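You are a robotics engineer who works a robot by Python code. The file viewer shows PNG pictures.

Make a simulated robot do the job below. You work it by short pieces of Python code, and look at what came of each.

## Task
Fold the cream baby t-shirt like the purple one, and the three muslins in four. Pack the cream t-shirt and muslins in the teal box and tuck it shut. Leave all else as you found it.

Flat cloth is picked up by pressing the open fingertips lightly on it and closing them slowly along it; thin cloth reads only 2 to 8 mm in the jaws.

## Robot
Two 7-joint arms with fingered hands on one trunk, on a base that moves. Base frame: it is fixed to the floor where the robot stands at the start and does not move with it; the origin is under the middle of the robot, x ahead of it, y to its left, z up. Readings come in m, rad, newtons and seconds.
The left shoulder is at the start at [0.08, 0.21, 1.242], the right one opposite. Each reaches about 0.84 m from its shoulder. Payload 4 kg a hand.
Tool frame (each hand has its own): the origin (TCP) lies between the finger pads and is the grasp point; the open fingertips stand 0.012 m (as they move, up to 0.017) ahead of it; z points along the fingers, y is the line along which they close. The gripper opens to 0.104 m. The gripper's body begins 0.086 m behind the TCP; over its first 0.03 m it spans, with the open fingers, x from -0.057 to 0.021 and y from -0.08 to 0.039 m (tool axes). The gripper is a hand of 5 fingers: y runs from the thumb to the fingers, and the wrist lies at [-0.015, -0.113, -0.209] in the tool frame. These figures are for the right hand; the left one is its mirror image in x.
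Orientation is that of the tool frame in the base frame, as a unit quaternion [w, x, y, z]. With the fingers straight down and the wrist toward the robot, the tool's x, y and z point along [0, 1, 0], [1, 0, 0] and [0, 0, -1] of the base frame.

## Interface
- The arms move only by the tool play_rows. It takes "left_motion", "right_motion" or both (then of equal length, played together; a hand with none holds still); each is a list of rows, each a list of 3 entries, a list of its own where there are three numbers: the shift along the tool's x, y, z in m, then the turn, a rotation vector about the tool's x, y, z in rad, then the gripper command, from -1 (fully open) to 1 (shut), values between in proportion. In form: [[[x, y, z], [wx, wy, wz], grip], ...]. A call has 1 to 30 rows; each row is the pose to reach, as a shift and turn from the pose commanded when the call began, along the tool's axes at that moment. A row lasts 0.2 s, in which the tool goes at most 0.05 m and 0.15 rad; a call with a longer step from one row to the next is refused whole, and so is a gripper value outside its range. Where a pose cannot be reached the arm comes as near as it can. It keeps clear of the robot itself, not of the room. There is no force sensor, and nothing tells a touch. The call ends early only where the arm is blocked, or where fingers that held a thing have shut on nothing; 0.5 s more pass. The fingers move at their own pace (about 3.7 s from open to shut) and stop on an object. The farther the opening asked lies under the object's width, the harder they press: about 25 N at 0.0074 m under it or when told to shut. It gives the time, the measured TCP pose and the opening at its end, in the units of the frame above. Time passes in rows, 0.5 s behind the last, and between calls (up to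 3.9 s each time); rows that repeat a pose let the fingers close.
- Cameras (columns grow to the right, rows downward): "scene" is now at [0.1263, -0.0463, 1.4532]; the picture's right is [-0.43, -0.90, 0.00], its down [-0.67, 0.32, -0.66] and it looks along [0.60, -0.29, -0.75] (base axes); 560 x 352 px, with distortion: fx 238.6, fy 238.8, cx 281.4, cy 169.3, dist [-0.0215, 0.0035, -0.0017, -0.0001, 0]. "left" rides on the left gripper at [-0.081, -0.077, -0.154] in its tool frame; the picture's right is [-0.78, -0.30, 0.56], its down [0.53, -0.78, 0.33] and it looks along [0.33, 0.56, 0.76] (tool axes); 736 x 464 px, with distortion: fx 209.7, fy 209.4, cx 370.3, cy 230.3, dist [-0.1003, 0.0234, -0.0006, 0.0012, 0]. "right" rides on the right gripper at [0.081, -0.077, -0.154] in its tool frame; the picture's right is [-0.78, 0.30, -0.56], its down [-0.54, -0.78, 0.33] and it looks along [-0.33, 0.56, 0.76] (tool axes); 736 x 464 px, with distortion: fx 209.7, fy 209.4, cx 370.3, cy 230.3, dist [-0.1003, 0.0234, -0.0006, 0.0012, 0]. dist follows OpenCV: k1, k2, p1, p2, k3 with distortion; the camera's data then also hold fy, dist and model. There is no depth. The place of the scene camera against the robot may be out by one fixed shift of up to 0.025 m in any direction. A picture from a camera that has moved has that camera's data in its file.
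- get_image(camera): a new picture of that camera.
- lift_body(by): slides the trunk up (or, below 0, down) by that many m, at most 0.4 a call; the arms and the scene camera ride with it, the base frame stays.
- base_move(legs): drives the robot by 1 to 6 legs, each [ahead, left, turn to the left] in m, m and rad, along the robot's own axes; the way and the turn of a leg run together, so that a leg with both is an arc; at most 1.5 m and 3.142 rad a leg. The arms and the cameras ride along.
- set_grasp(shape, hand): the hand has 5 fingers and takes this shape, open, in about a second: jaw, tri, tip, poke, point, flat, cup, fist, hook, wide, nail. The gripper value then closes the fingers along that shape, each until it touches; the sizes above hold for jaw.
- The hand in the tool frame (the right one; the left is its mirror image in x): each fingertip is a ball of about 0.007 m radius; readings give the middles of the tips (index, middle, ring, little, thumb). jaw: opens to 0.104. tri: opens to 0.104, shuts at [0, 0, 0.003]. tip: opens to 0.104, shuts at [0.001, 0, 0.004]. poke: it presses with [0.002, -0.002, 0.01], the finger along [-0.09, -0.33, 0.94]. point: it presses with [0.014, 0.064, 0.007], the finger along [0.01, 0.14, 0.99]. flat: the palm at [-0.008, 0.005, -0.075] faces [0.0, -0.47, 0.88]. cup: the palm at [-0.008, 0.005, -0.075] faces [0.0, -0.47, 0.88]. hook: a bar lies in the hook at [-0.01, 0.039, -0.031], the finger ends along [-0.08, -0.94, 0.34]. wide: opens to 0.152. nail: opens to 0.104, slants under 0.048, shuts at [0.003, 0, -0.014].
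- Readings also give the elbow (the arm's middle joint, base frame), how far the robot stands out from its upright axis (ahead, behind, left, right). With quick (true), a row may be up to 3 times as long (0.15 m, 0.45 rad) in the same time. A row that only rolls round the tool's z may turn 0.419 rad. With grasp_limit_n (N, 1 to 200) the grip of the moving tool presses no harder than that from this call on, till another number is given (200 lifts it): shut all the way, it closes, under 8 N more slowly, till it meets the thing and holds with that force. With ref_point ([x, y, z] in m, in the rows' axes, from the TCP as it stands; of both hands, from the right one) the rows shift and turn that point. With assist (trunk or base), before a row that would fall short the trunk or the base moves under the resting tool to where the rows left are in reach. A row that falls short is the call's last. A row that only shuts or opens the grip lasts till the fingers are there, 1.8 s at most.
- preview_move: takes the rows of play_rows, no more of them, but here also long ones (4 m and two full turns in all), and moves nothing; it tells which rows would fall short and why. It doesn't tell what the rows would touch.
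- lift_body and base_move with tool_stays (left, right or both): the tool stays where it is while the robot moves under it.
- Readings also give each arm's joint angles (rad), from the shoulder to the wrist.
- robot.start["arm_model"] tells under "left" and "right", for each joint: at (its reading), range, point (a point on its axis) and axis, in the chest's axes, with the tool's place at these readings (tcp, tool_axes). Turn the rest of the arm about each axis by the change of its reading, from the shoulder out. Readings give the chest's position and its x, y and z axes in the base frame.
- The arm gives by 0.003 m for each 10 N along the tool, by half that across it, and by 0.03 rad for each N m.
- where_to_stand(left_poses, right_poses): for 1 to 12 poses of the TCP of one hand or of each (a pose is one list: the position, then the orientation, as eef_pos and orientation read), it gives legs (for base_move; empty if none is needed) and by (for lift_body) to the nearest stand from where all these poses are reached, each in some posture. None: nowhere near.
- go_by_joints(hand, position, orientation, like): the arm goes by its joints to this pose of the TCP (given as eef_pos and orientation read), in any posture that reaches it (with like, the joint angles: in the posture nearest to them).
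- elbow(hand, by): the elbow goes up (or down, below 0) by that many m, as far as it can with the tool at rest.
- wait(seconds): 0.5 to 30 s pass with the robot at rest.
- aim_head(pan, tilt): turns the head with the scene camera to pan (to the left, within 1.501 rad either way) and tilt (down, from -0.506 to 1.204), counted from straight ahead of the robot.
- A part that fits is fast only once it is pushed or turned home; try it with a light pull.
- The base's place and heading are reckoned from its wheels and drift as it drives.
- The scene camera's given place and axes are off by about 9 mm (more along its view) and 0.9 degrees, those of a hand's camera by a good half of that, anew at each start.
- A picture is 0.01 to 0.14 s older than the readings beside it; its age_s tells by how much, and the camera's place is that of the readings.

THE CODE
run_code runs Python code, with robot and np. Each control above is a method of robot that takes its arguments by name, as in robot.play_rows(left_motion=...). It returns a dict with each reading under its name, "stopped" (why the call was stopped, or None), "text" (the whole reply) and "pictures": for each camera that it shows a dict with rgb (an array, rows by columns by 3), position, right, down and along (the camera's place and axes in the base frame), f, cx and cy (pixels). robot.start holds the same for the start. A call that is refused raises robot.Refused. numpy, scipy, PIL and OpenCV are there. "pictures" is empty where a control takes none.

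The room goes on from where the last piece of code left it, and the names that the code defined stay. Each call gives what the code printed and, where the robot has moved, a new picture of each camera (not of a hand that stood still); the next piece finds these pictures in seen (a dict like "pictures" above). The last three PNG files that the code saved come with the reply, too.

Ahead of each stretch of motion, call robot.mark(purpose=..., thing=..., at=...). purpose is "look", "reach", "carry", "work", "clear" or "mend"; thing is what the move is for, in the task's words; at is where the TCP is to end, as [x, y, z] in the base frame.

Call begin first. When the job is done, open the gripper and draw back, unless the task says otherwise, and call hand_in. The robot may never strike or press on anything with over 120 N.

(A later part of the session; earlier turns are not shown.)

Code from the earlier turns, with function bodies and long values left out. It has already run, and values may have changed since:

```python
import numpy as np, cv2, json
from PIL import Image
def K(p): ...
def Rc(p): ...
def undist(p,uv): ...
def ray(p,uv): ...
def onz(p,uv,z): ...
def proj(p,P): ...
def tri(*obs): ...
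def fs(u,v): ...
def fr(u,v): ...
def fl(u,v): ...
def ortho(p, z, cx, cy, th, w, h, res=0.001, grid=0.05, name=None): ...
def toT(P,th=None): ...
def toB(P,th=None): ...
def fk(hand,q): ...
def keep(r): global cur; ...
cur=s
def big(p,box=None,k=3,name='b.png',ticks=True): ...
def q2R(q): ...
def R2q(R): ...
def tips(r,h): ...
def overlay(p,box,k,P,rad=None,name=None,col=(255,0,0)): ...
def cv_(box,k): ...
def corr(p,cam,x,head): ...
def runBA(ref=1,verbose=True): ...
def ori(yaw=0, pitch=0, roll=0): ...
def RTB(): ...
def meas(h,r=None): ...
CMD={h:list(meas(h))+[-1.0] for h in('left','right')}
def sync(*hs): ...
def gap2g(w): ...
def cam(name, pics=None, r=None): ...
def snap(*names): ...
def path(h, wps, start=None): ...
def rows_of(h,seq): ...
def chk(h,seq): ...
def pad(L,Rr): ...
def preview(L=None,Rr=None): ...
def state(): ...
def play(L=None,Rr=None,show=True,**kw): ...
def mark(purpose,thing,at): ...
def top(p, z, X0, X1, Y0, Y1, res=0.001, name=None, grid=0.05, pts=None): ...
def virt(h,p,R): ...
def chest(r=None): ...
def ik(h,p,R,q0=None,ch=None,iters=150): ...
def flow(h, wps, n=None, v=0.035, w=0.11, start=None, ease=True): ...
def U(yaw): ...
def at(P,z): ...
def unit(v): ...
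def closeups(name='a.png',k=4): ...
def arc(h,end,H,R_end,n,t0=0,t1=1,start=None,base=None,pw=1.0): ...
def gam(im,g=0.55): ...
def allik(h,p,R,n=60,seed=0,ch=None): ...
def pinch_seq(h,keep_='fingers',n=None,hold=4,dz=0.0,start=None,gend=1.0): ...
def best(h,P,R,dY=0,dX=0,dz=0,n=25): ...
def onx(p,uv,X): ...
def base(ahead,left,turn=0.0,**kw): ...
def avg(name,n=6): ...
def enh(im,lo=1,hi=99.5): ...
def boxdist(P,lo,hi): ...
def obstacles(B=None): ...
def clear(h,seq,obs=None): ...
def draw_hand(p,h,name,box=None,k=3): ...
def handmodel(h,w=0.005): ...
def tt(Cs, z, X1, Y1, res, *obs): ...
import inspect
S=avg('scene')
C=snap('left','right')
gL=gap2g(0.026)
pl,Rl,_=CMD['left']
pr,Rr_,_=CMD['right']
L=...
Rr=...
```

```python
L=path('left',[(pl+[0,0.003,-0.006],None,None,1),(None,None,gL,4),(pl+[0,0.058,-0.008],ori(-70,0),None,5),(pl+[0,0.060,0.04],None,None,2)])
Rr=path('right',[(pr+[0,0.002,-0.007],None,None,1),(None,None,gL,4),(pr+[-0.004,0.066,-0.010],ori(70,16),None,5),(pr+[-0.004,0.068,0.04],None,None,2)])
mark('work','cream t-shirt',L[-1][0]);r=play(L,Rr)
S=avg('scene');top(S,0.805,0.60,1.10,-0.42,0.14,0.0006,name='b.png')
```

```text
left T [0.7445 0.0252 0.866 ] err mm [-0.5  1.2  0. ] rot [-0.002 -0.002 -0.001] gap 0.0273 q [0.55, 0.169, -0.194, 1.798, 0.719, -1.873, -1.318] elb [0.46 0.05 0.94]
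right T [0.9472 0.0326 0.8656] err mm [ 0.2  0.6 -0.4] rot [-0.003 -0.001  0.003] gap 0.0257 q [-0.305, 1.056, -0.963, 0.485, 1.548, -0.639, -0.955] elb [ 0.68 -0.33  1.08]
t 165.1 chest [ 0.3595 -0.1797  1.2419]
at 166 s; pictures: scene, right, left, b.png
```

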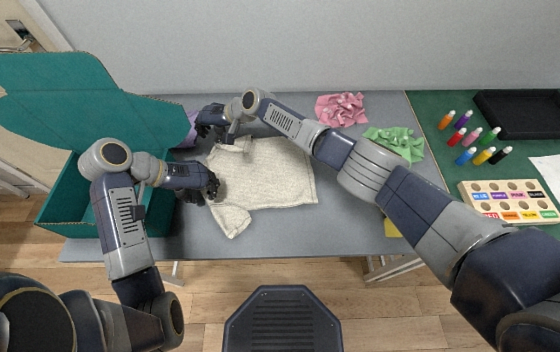

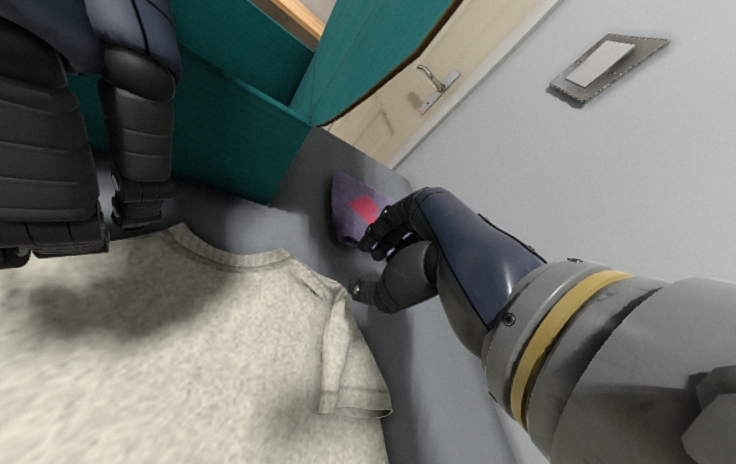

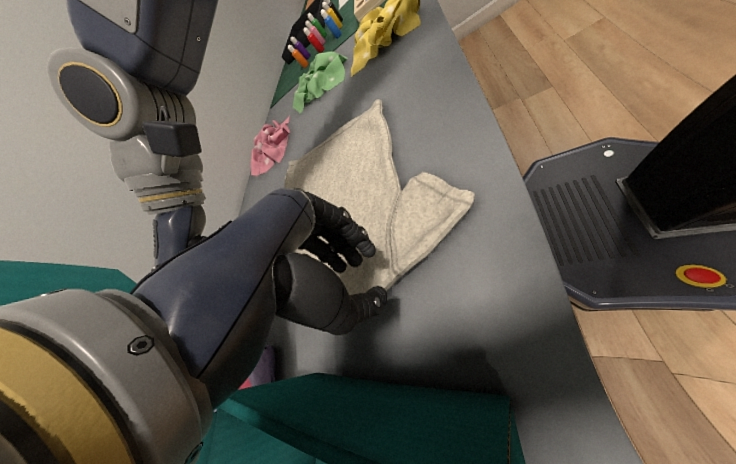

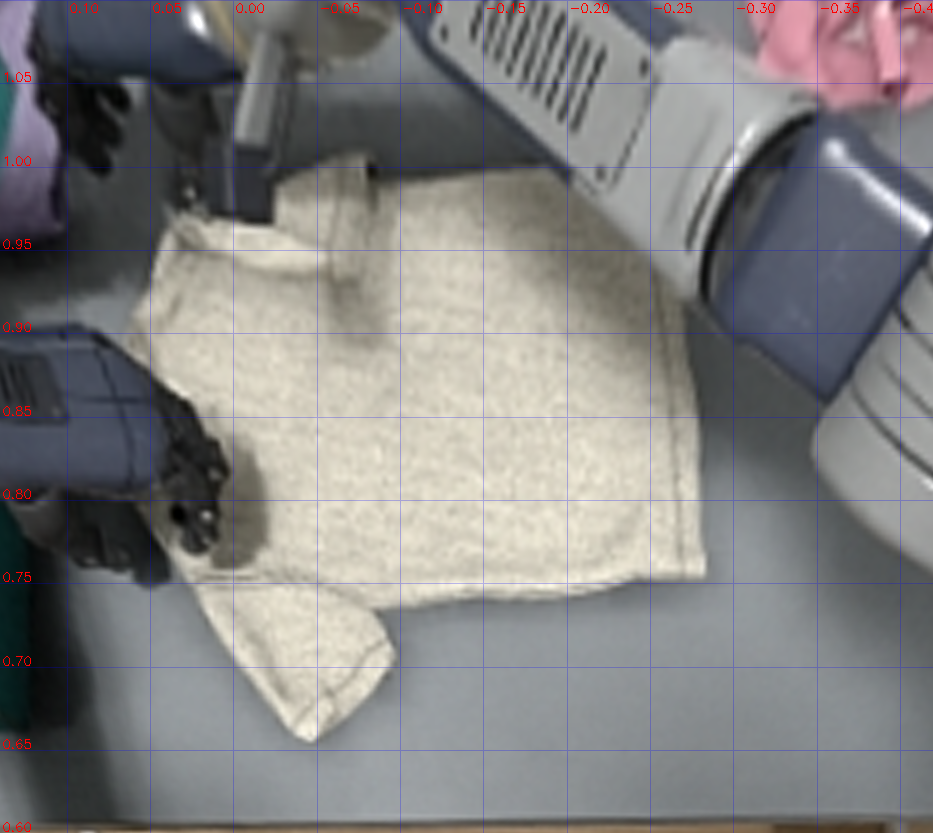

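```python
C={'left':avg('left'),'right':avg('right'),'scene':S}
big(C['right'],(150,190,450,464),4,'a.png')
top(C['right'],0.806,0.75,1.08,-0.2,0.12,0.0004,name='b.png')
top(C['left'],0.805,0.62,1.05,-0.32,0.12,0.0005,name='c.png')
```

```text
at 166 s; pictures: a.png, b.png, c.png
```

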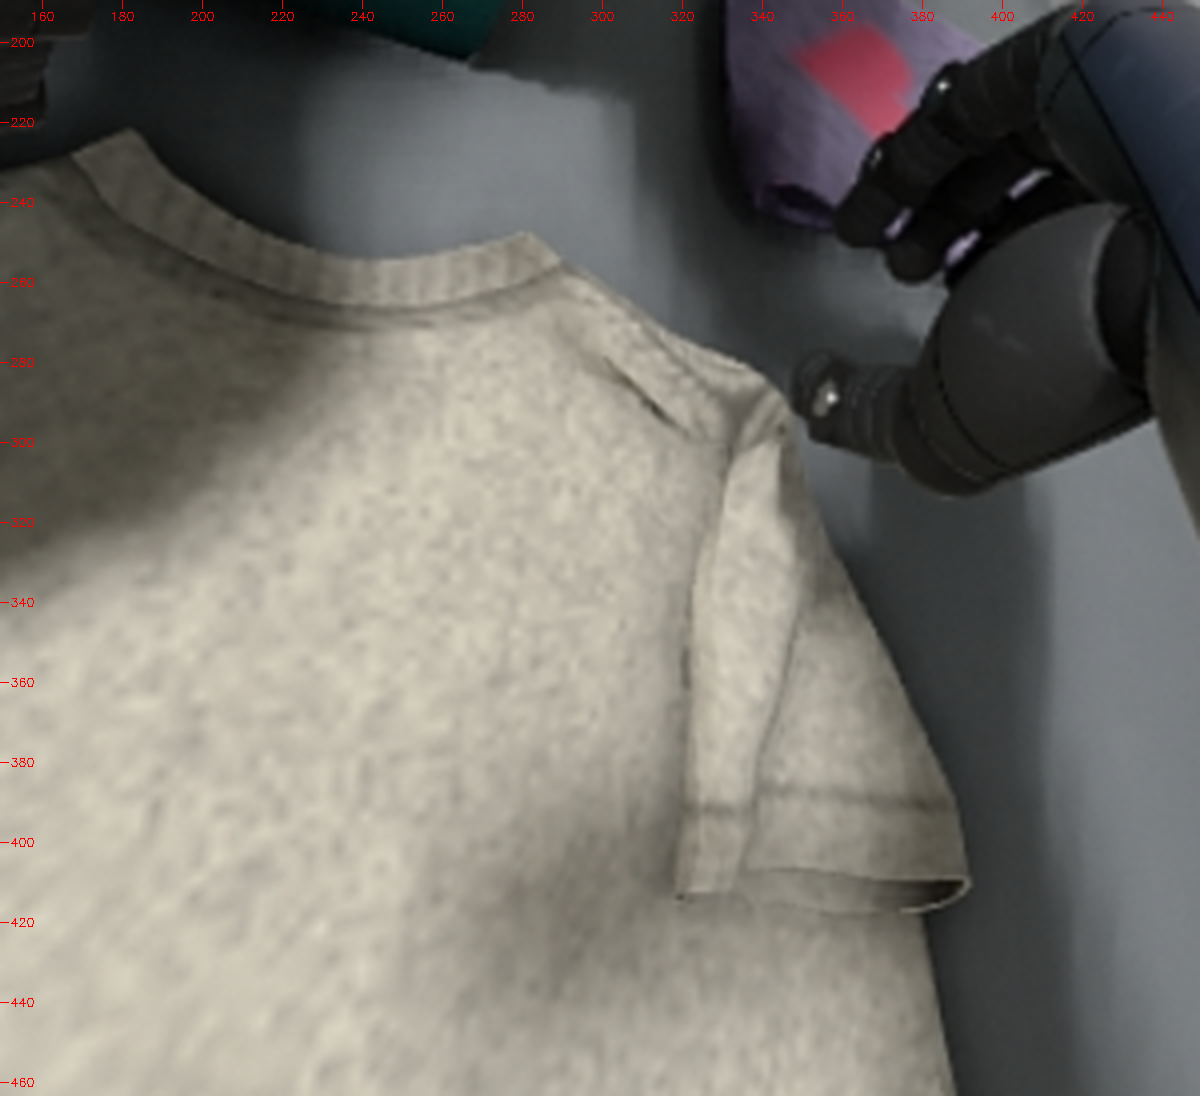

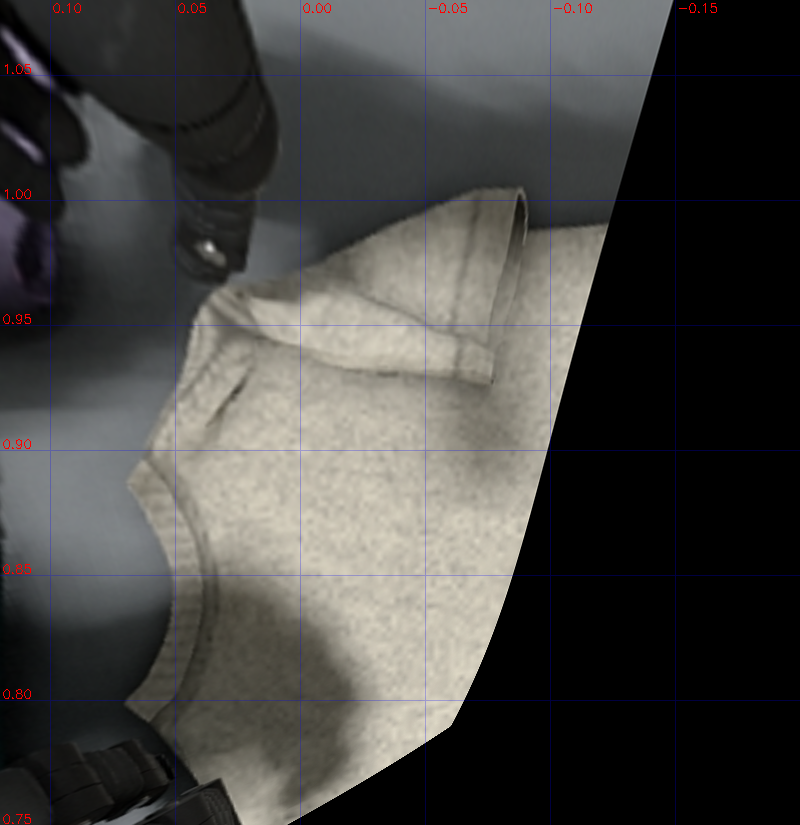

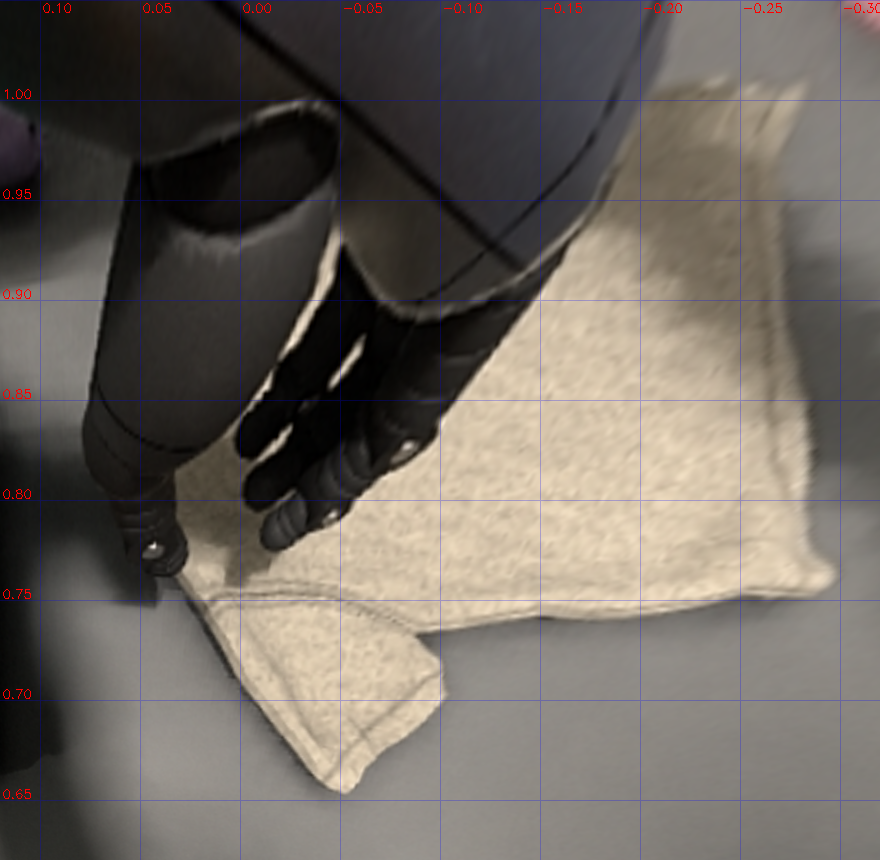

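```python
import linecache
fn=flow.__code__.co_filename;print(fn, arc.__code__.co_filename, clear.__code__.co_filename)
ks=[k for k in linecache.cache if k[:5]==fn[:5]];print(ks)
```

```text
code11 code19 code53
['code1', 'code10', 'code11', 'code12', 'code13', 'code14', 'code15', 'code16', 'code17', 'code18', 'code19']
at 166 s; pictures: none, as the robot has not moved
```

```python
w=0.036;gw=gap2g(w);hw=w/2+0.0075
yl,yr=-6,12
PL=np.array([0.9435,-0.062,0.8165]);PR=np.array([0.990,-0.250,0.812])
L=flow('left',[([0.80,-0.04,0.875],ori(-45,2),gw),(PL+[0,0,0.028],ori(yl,5),gw)],n=14)
Rr=flow('right',[([0.975,-0.12,0.875],ori(38,8),gw),(PR+[0,0,0.030],ori(yr,0),gw)],n=14)
t=preview(L,Rr);print(clear('left',L),clear('right',Rr))
def hh(L,Rr):
    L,Rr,n=pad(L,Rr);L=L or [CMD['left']]*n;Rr=Rr or [CMD['right']]*n;best_=(9,0)
    for i,((p,R,g),(p2,R2,g2)) in enumerate(zip(L,Rr)):
        A=handmodel('left',max(.004,(1-g)/2*.104));B=handmodel('right',max(.004,(1-g2)/2*.104))
        PA=p+A[:,:3]@R.T;PB=p2+B[:,:3]@R2.T
        d=(np.linalg.norm(PA[:,None]-PB[None],axis=2)-A[:,3][:,None]-B[:,3][None]).min()
        if d<best_[0]: best_=(round(float(d),3),i)
    return best_
print(hh(L,Rr));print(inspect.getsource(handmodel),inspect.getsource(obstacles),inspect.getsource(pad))
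if 'every row is in reach' in t and hh(L,Rr)[0]>0.01 and min(list(clear('left',L).values())+[1])>0.008:
    mark('reach','cream t-shirt, far cuff and hem corner',PL);play(L,Rr)
    C=snap();a=top(C['left'],0.808,0.88,1.04,-0.14,0.04,0.00025,grid=0.02);b=top(C['right'],0.805,0.90,1.06,-0.33,-0.15,0.00025,grid=0.02)
    Image.fromarray(np.hstack([a,b])).save('a.png');top(C['scene'],0.805,0.60,1.10,-0.42,0.14,0.0006,name='b.png')
```

```text
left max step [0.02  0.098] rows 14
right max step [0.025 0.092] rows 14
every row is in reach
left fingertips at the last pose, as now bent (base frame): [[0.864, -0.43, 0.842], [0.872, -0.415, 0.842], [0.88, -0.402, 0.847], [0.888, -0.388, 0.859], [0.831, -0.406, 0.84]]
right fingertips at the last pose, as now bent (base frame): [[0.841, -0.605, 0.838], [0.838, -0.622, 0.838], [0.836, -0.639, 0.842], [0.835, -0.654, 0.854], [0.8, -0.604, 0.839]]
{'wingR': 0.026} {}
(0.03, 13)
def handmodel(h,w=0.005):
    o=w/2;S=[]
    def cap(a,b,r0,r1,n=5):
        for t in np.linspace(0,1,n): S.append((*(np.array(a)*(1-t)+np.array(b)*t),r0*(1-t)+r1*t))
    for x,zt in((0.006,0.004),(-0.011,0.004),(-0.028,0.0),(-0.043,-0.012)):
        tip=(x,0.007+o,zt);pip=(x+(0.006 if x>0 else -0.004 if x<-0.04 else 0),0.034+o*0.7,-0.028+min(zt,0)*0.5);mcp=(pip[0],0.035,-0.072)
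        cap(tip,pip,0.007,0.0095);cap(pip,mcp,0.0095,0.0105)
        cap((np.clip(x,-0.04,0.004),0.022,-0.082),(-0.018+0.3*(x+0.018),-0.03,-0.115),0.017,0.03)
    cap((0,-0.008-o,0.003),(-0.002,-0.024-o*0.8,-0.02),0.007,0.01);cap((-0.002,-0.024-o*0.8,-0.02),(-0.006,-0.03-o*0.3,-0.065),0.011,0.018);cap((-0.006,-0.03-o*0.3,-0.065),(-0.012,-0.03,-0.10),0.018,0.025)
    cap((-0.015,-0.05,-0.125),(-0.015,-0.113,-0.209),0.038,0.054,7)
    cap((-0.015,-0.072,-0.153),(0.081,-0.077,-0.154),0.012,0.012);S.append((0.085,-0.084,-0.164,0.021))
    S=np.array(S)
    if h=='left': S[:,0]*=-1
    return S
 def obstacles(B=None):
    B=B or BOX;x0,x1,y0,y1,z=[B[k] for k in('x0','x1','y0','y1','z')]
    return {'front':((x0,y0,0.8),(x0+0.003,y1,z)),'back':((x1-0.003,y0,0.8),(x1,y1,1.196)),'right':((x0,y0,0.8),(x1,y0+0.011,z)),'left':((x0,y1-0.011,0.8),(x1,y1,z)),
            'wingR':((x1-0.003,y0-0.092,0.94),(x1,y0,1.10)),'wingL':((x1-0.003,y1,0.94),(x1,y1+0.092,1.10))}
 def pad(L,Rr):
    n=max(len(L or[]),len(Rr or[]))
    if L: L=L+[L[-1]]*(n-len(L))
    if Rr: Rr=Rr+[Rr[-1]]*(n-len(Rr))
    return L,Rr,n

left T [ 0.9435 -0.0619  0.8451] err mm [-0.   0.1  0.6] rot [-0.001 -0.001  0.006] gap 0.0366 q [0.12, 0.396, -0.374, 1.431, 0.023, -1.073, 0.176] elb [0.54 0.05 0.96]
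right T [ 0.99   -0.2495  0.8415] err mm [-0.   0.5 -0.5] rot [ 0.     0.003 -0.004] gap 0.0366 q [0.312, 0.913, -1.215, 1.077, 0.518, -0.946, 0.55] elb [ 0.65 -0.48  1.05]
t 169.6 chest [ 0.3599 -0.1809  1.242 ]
at 170 s; pictures: scene, right, left, a.png, b.png
```

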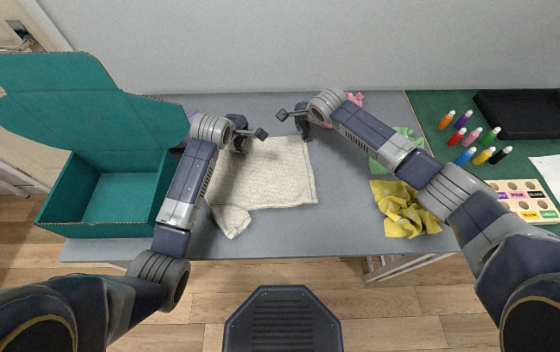

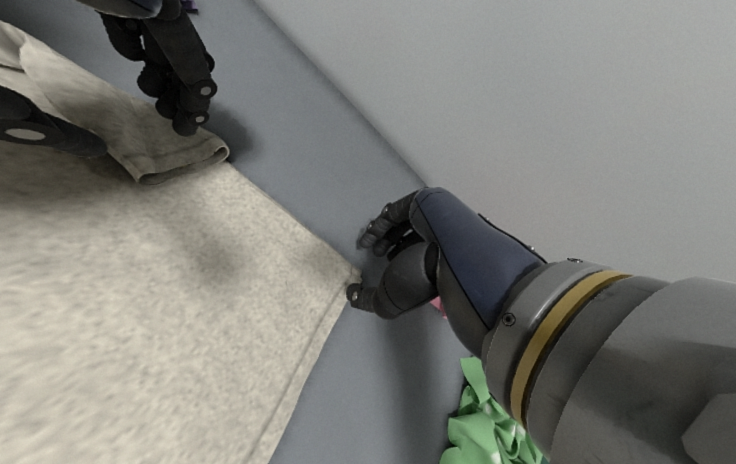

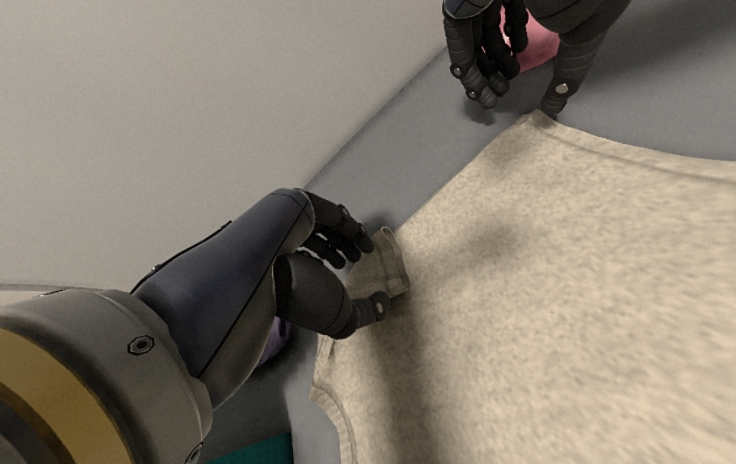

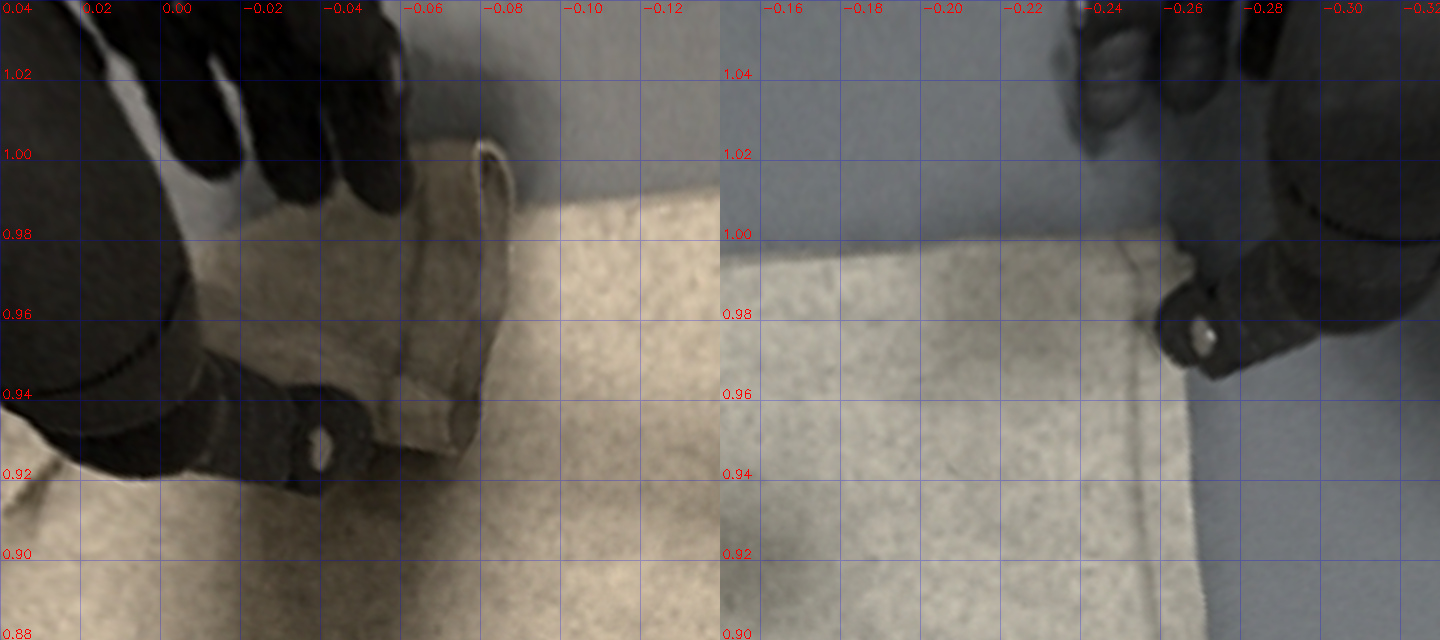

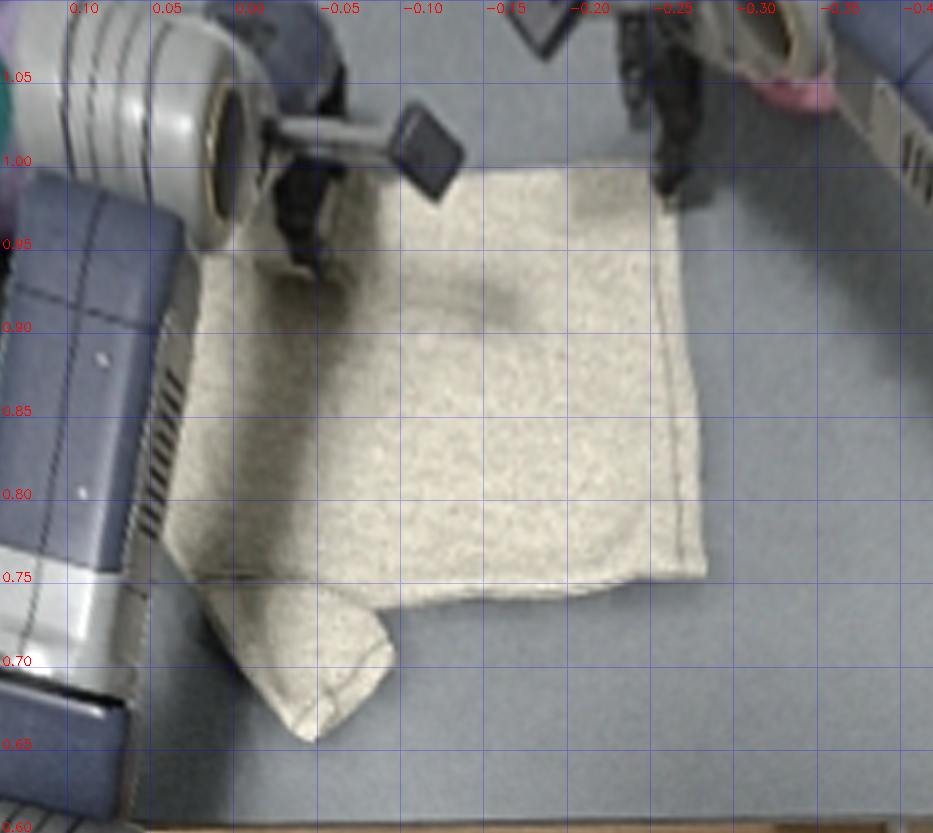

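```python
C={'left':avg('left'),'right':avg('right')}
a=big(C['left'],(340,210,440,320),8,None);b=big(C['right'],(100,100,250,210),8,None)
Image.fromarray(np.hstack([a,b])).save('a.png')
print(tri((C['left'],(384,228)),(C['right'],(229,151))),tri((C['left'],(391,298)),(C['right'],(139,182))))
```

```text
(array([ 0.9972, -0.0844,  0.8119]), [0.0006, 0.0006]) (array([ 0.9335, -0.0522,  0.7864]), [0.0068, 0.0068])
at 170 s; pictures: a.png
```

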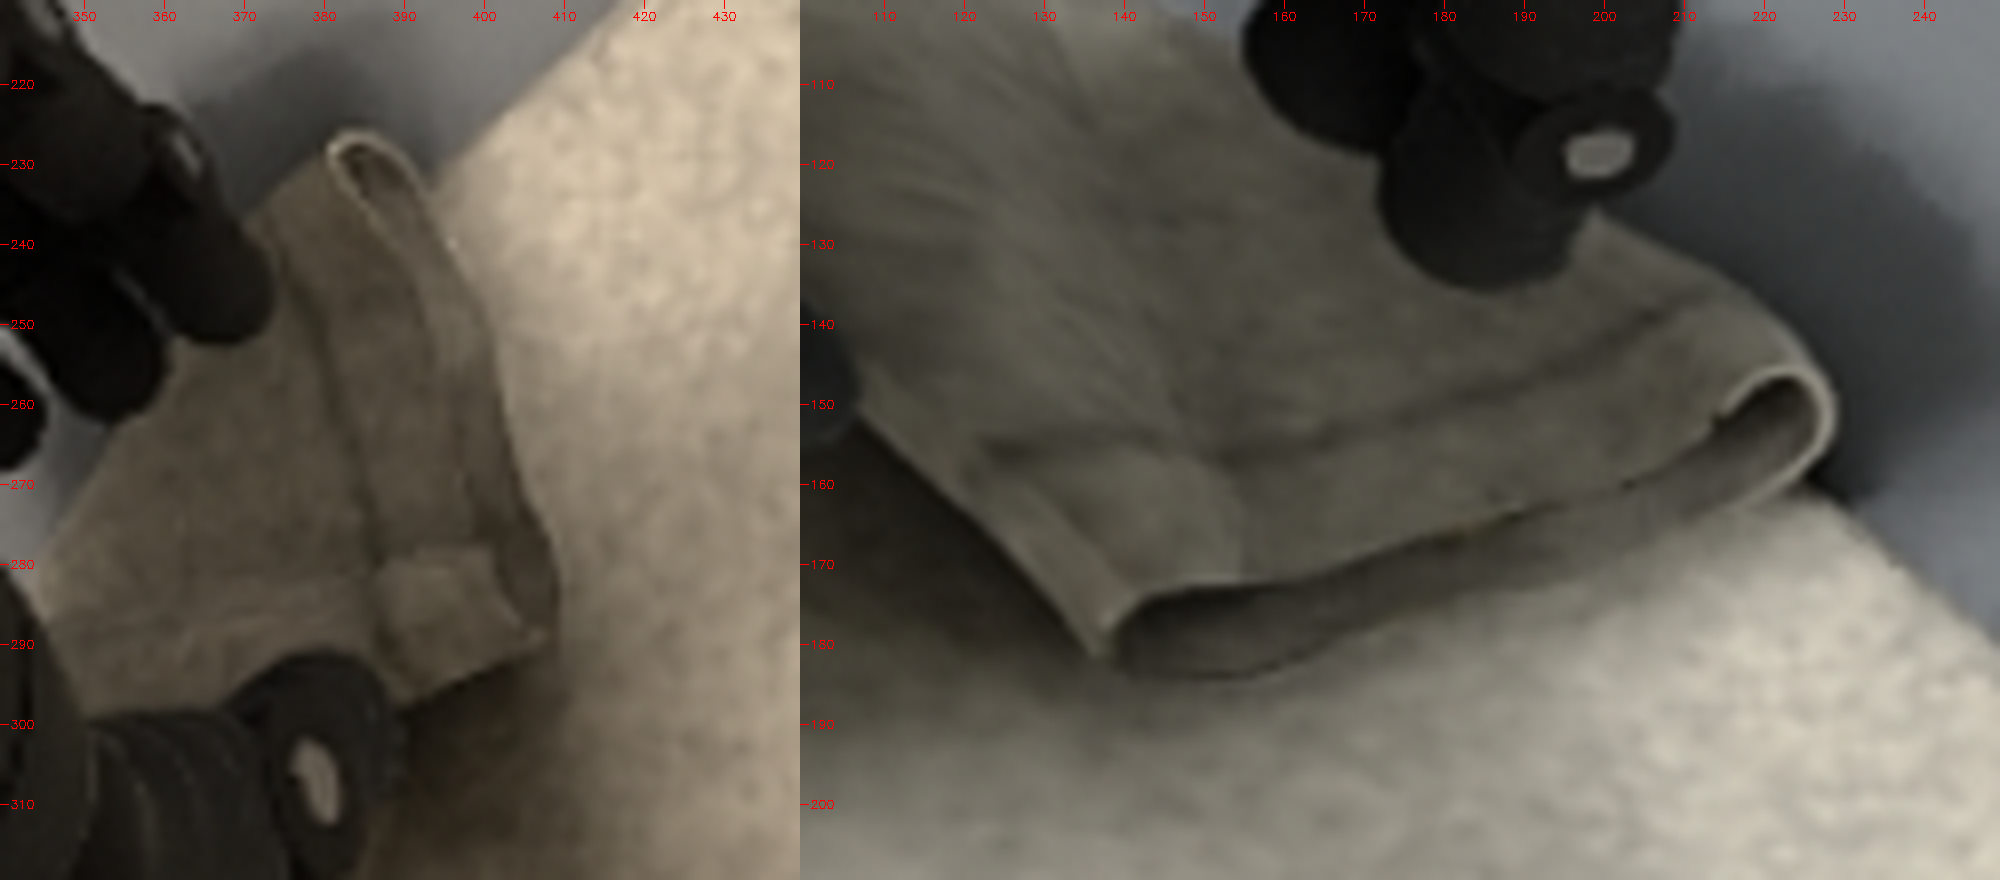

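```python
print(tri((C['left'],(407,289)),(C['right'],(137,180))),tri((C['left'],(401,278.5)),(C['right'],(155,172))))
PL=np.array([0.9425,-0.057,0.8165])
yr=10
fing=np.array([1.003+0.009,-0.232,0])
PR=at(fing-U(yr)*hw,0.8115)
print(PL,PR)
L=flow('left',[(PL,ori(yl,5),gw)],n=4);Rr=flow('right',[(PR,ori(yr,-1),gw)],n=4)
mark('reach','cream t-shirt, far cuff and hem corner',PL);play(L,Rr);C=closeups('a.png');print(toT(tips(cur,'left'))[[0,1,4]],toT(tips(cur,'right'))[[0,1,4]])
big(C['right'],(60,60,280,260),4,'b.png');
```

```text
(array([ 0.9248, -0.0753,  0.8148]), [0.0007, 0.0007]) (array([ 0.9377, -0.0739,  0.8122]), [0.0008, 0.0008])
[ 0.9425 -0.057   0.8165] [ 0.9869 -0.2364  0.8115]
left T [ 0.9419 -0.0564  0.8168] err mm [-0.6  0.6  0.3] rot [ 0.001  0.    -0.004] gap 0.0366 q [0.127, 0.363, -0.37, 1.372, 0.012, -0.984, 0.173] elb [0.53 0.05 0.96]
right T [ 0.9866 -0.2356  0.8124] err mm [-0.3  0.8  0.9] rot [-0.001 -0.002 -0.   ] gap 0.0369 q [0.237, 0.885, -1.21, 0.991, 0.454, -0.911, 0.632] elb [ 0.65 -0.46  1.05]
t 170.8 chest [ 0.3596 -0.181   1.2421]
[[ 0.9663 -0.0655  0.815 ]
 [ 0.9677 -0.0483  0.8147]
 [ 0.9168 -0.0537  0.8117]] [[ 1.0098 -0.2261  0.8079]
 [ 1.0129 -0.242   0.8088]
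 [ 0.9607 -0.2409  0.8093]]
at 171 s; pictures: scene, right, left, a.png, b.png
```

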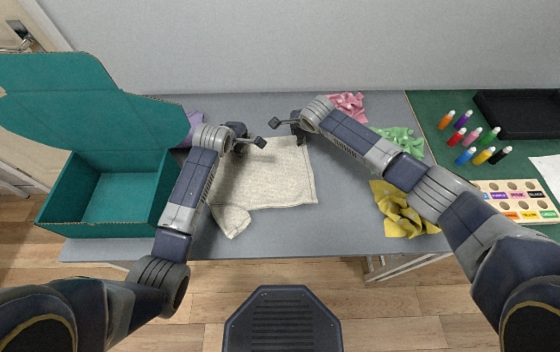

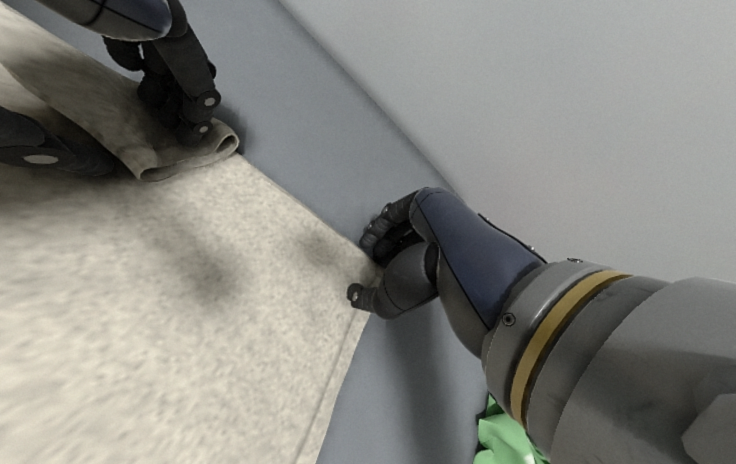

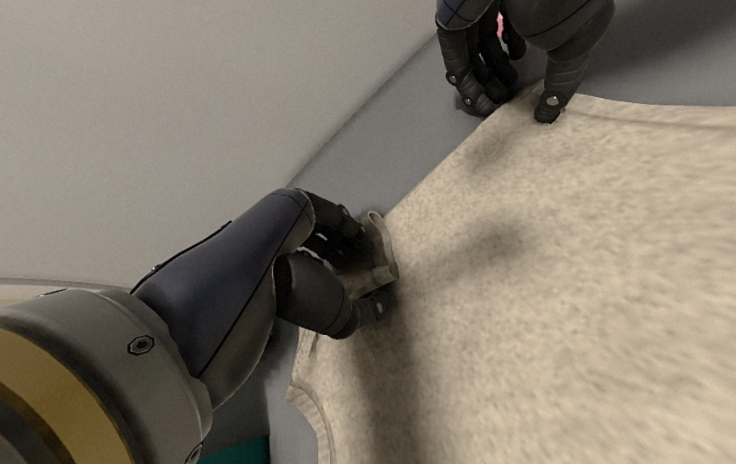

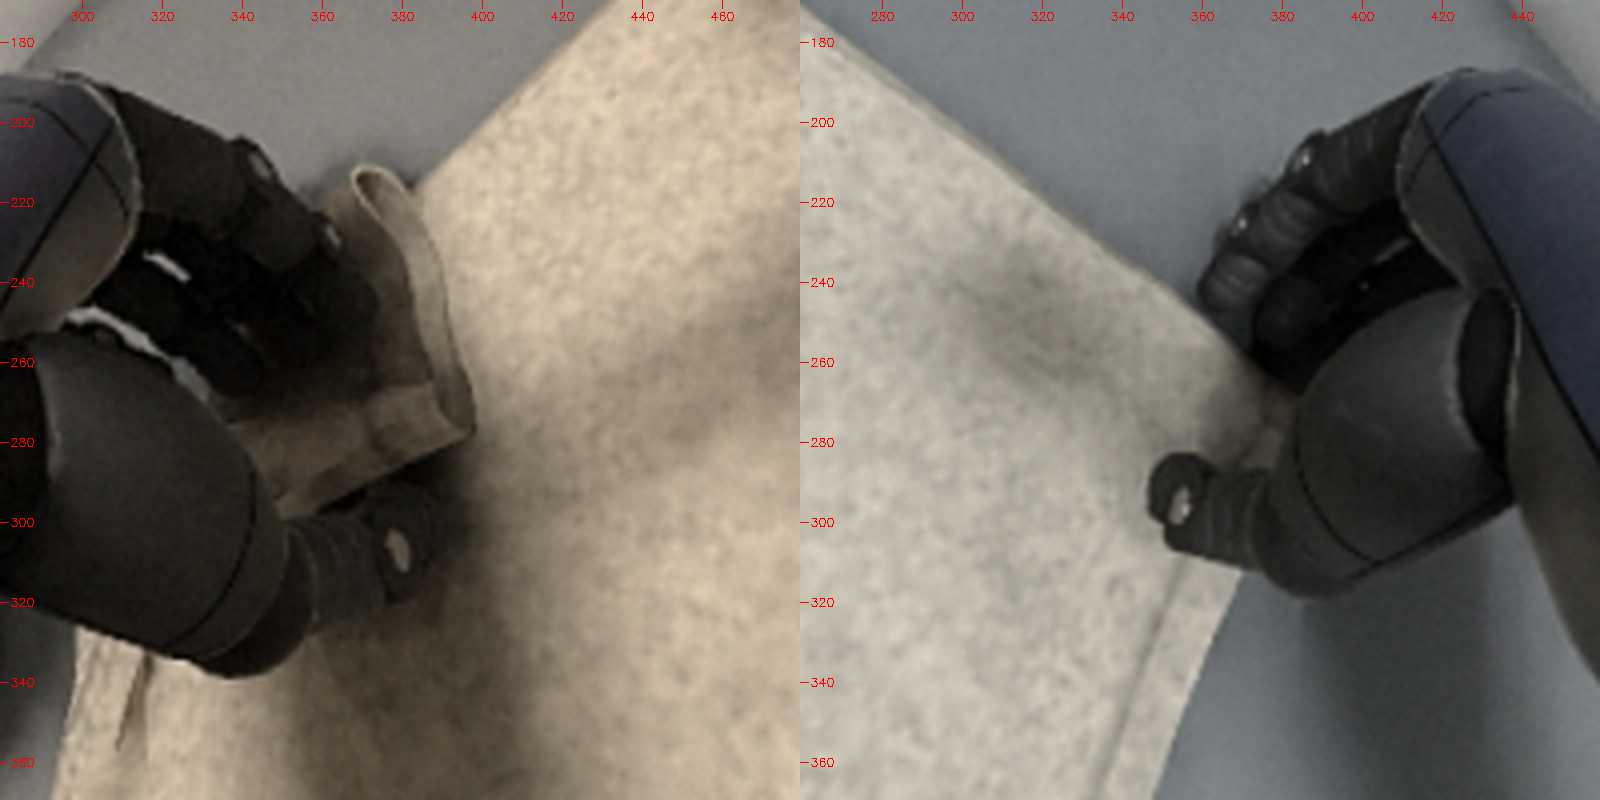

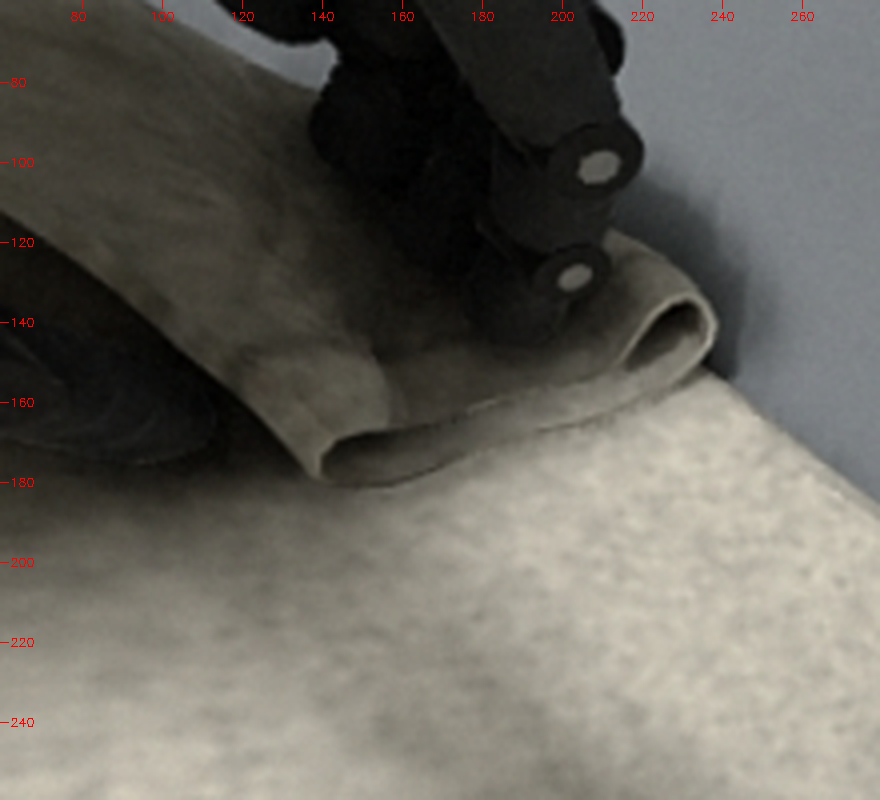

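```python
mark('work','pinch the far side of the cream t-shirt',PL)
L=pinch_seq('left','fingers',dz=0.0012);Rr=pinch_seq('right','thumb',dz=-0.0005)
play(L,Rr,grasp_limit_n=8);C=closeups('a.png');print(toT(tips(cur,'left'))[[0,1,4]],toT(tips(cur,'right'))[[0,1,4]])
a=big(C['right'],(40,40,280,260),4,None);b=big(C['left'],(440,0,680,220),4,None);Image.fromarray(np.hstack([a,b])).save('b.png')
```

```text
left T [ 0.9587 -0.0593  0.8178] err mm [-0.7 -0.5  0.1] rot [ 0.001 -0.    -0.003] gap 0.0112 q [0.11, 0.421, -0.368, 1.302, 0.023, -0.97, 0.185] elb [0.54 0.05 0.96]
right T [ 0.9678 -0.2397  0.8114] err mm [0.6 0.2 0.4] rot [-0.003 -0.002 -0.   ] gap 0.0102 q [0.304, 0.846, -1.253, 1.094, 0.417, -0.944, 0.665] elb [ 0.64 -0.48  1.04]
t 173.3 chest [ 0.3597 -0.1809  1.2422]
[[ 0.9677 -0.0661  0.8153]
 [ 0.9695 -0.0503  0.8148]
 [ 0.9539 -0.0594  0.8174]] [[ 0.9766 -0.2326  0.8078]
 [ 0.9804 -0.2485  0.8084]
 [ 0.9614 -0.2397  0.8113]]
at 173 s; pictures: scene, right, left, a.png, b.png
```

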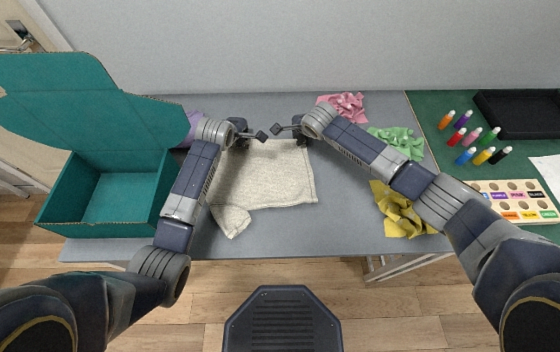

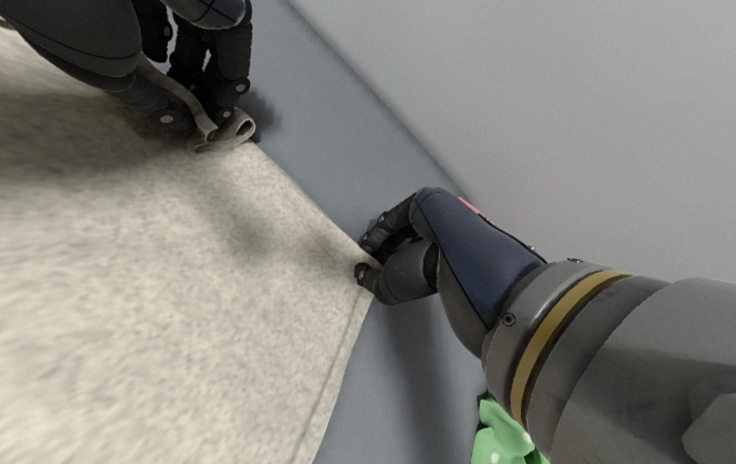

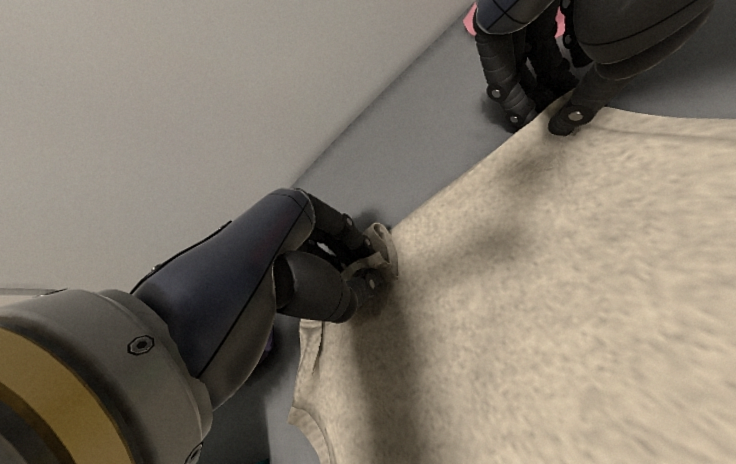

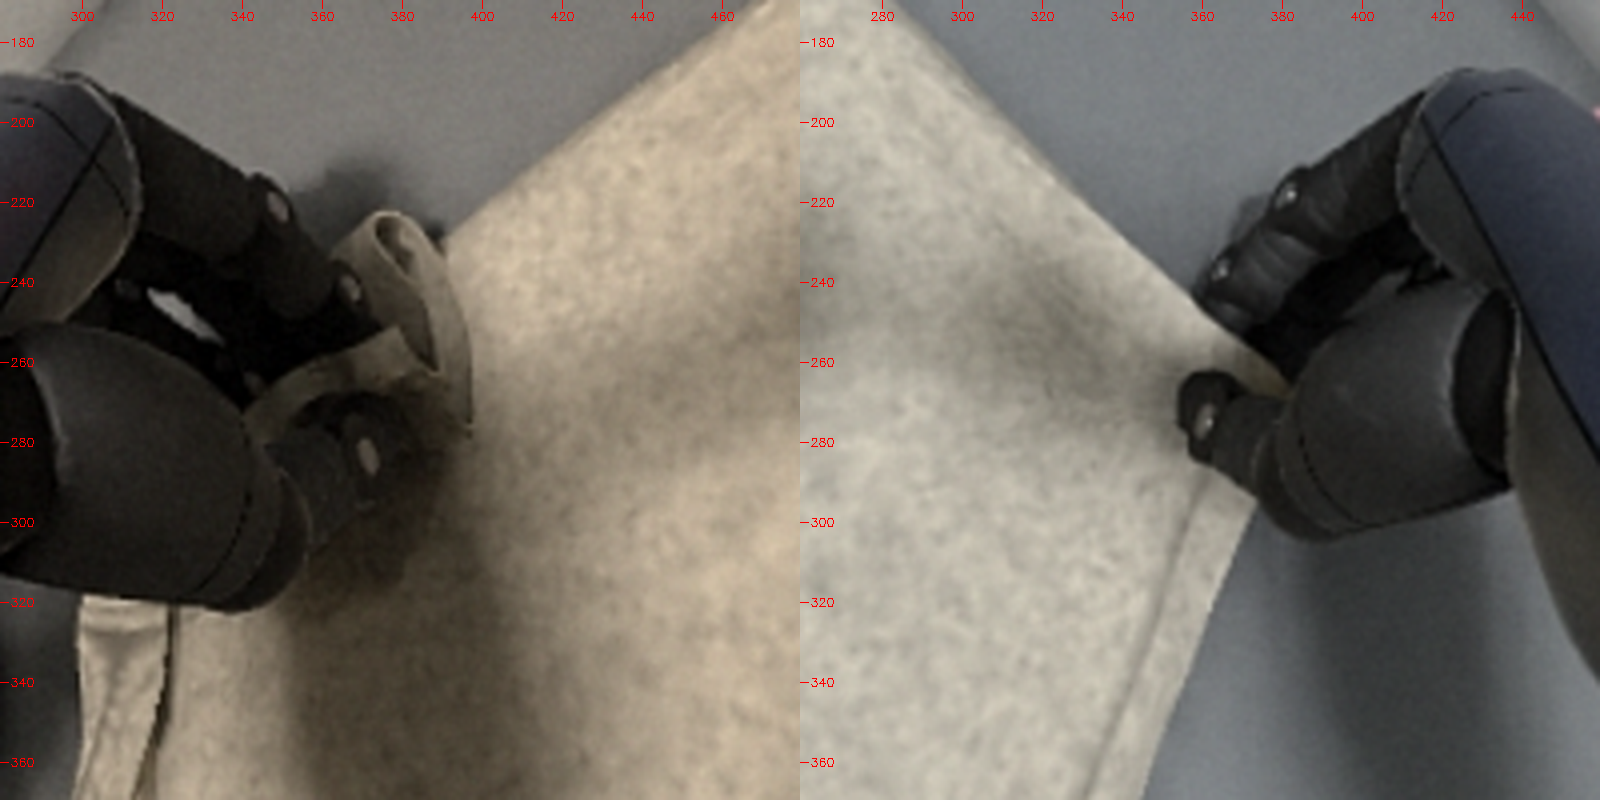

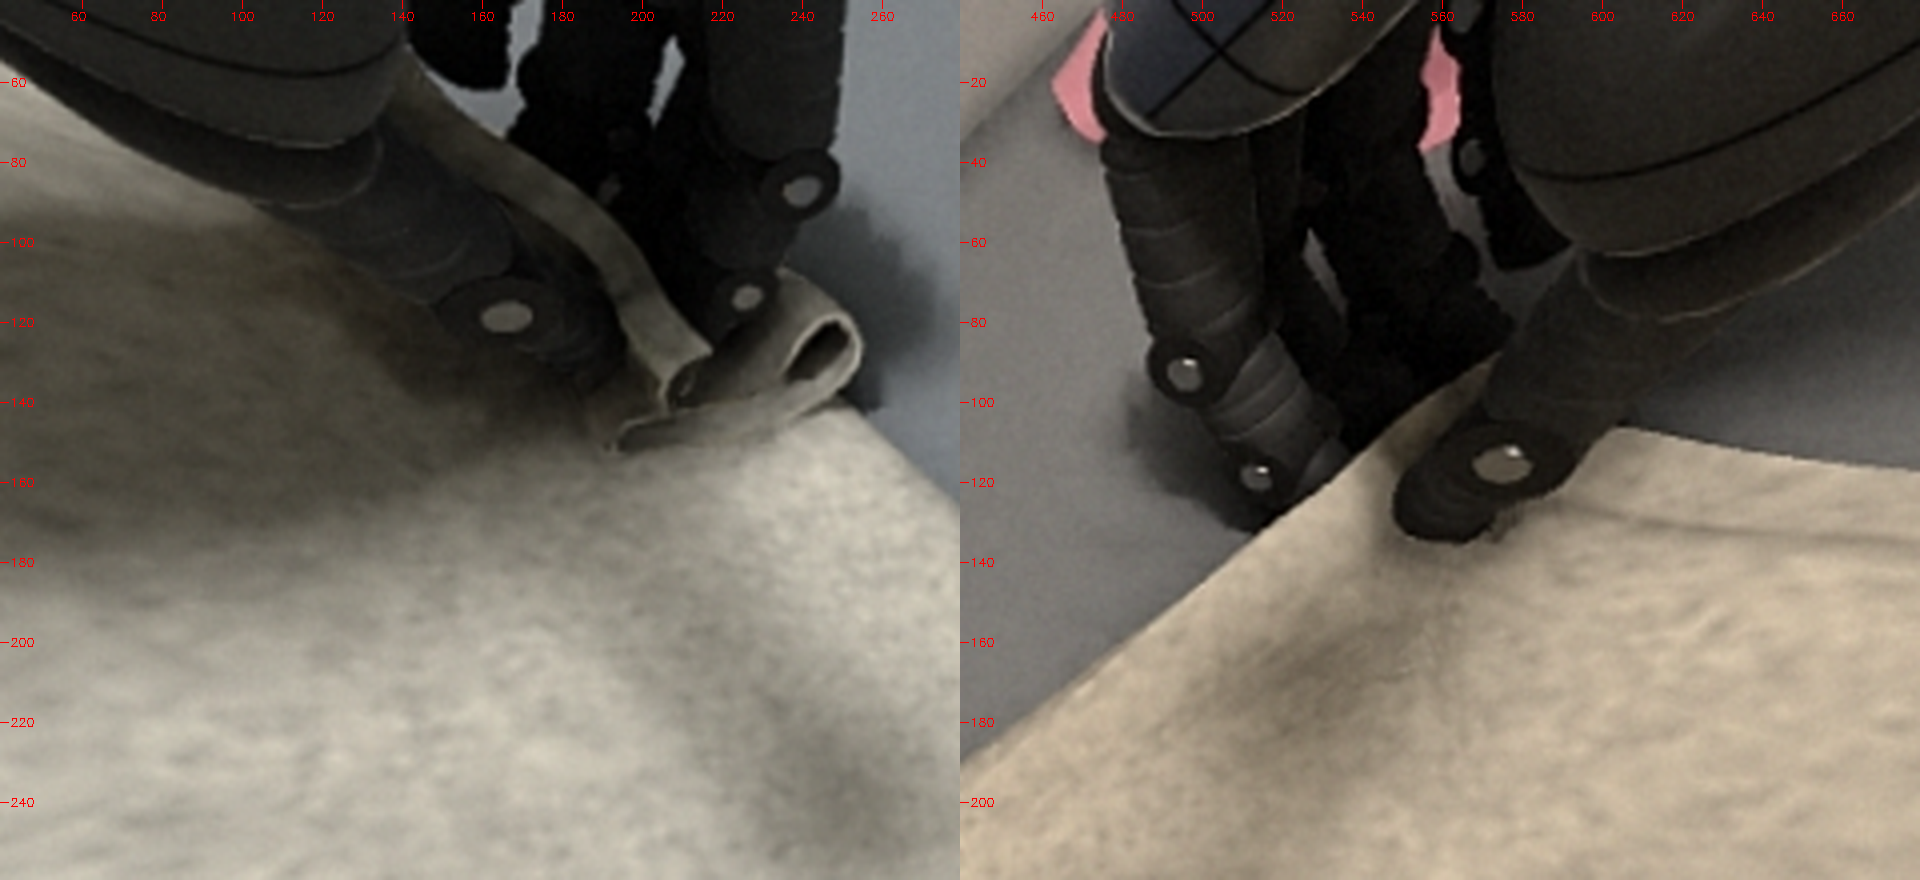

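```python
EL=np.array([0.838,-0.046,0.826]);ER=np.array([0.910,-0.247,0.824])
AL=arc('left',EL,0.058,ori(-32,25),13);AR=arc('right',ER,0.020,ori(10,32),13)
t=preview(AL,AR);print(clear('left',AL),hh(AL,AR))
if 'every row is in reach' in t and hh(AL,AR)[0]>0.008 and min(list(clear('left',AL).values())+[1])>0.006:
    mark('work','fold the far side of the cream t-shirt in',EL);play(AL,AR);C=snap()
    top(C['left'],0.812,0.70,1.02,-0.32,0.10,0.0004,name='a.png');top(C['right'],0.812,0.70,1.02,-0.32,0.10,0.0004,name='b.png');top(C['scene'],0.812,0.70,1.02,-0.32,0.10,0.0004,name='c.png')
```

```text
left max step [0.018 0.053] rows 13
right max step [0.009 0.053] rows 13
every row is in reach
left fingertips at the last pose, as now bent (base frame): [[0.758, -0.372, 0.827], [0.772, -0.363, 0.828], [0.785, -0.35, 0.829], [0.795, -0.339, 0.841], [0.754, -0.357, 0.824]]
right fingertips at the last pose, as now bent (base frame): [[0.759, -0.57, 0.826], [0.756, -0.587, 0.827], [0.749, -0.603, 0.828], [0.741, -0.617, 0.84], [0.744, -0.572, 0.82]]
{'front': 0.026, 'right': 0.024, 'wingR': 0.012} (0.004, 0)
at 173 s; pictures: scene
```

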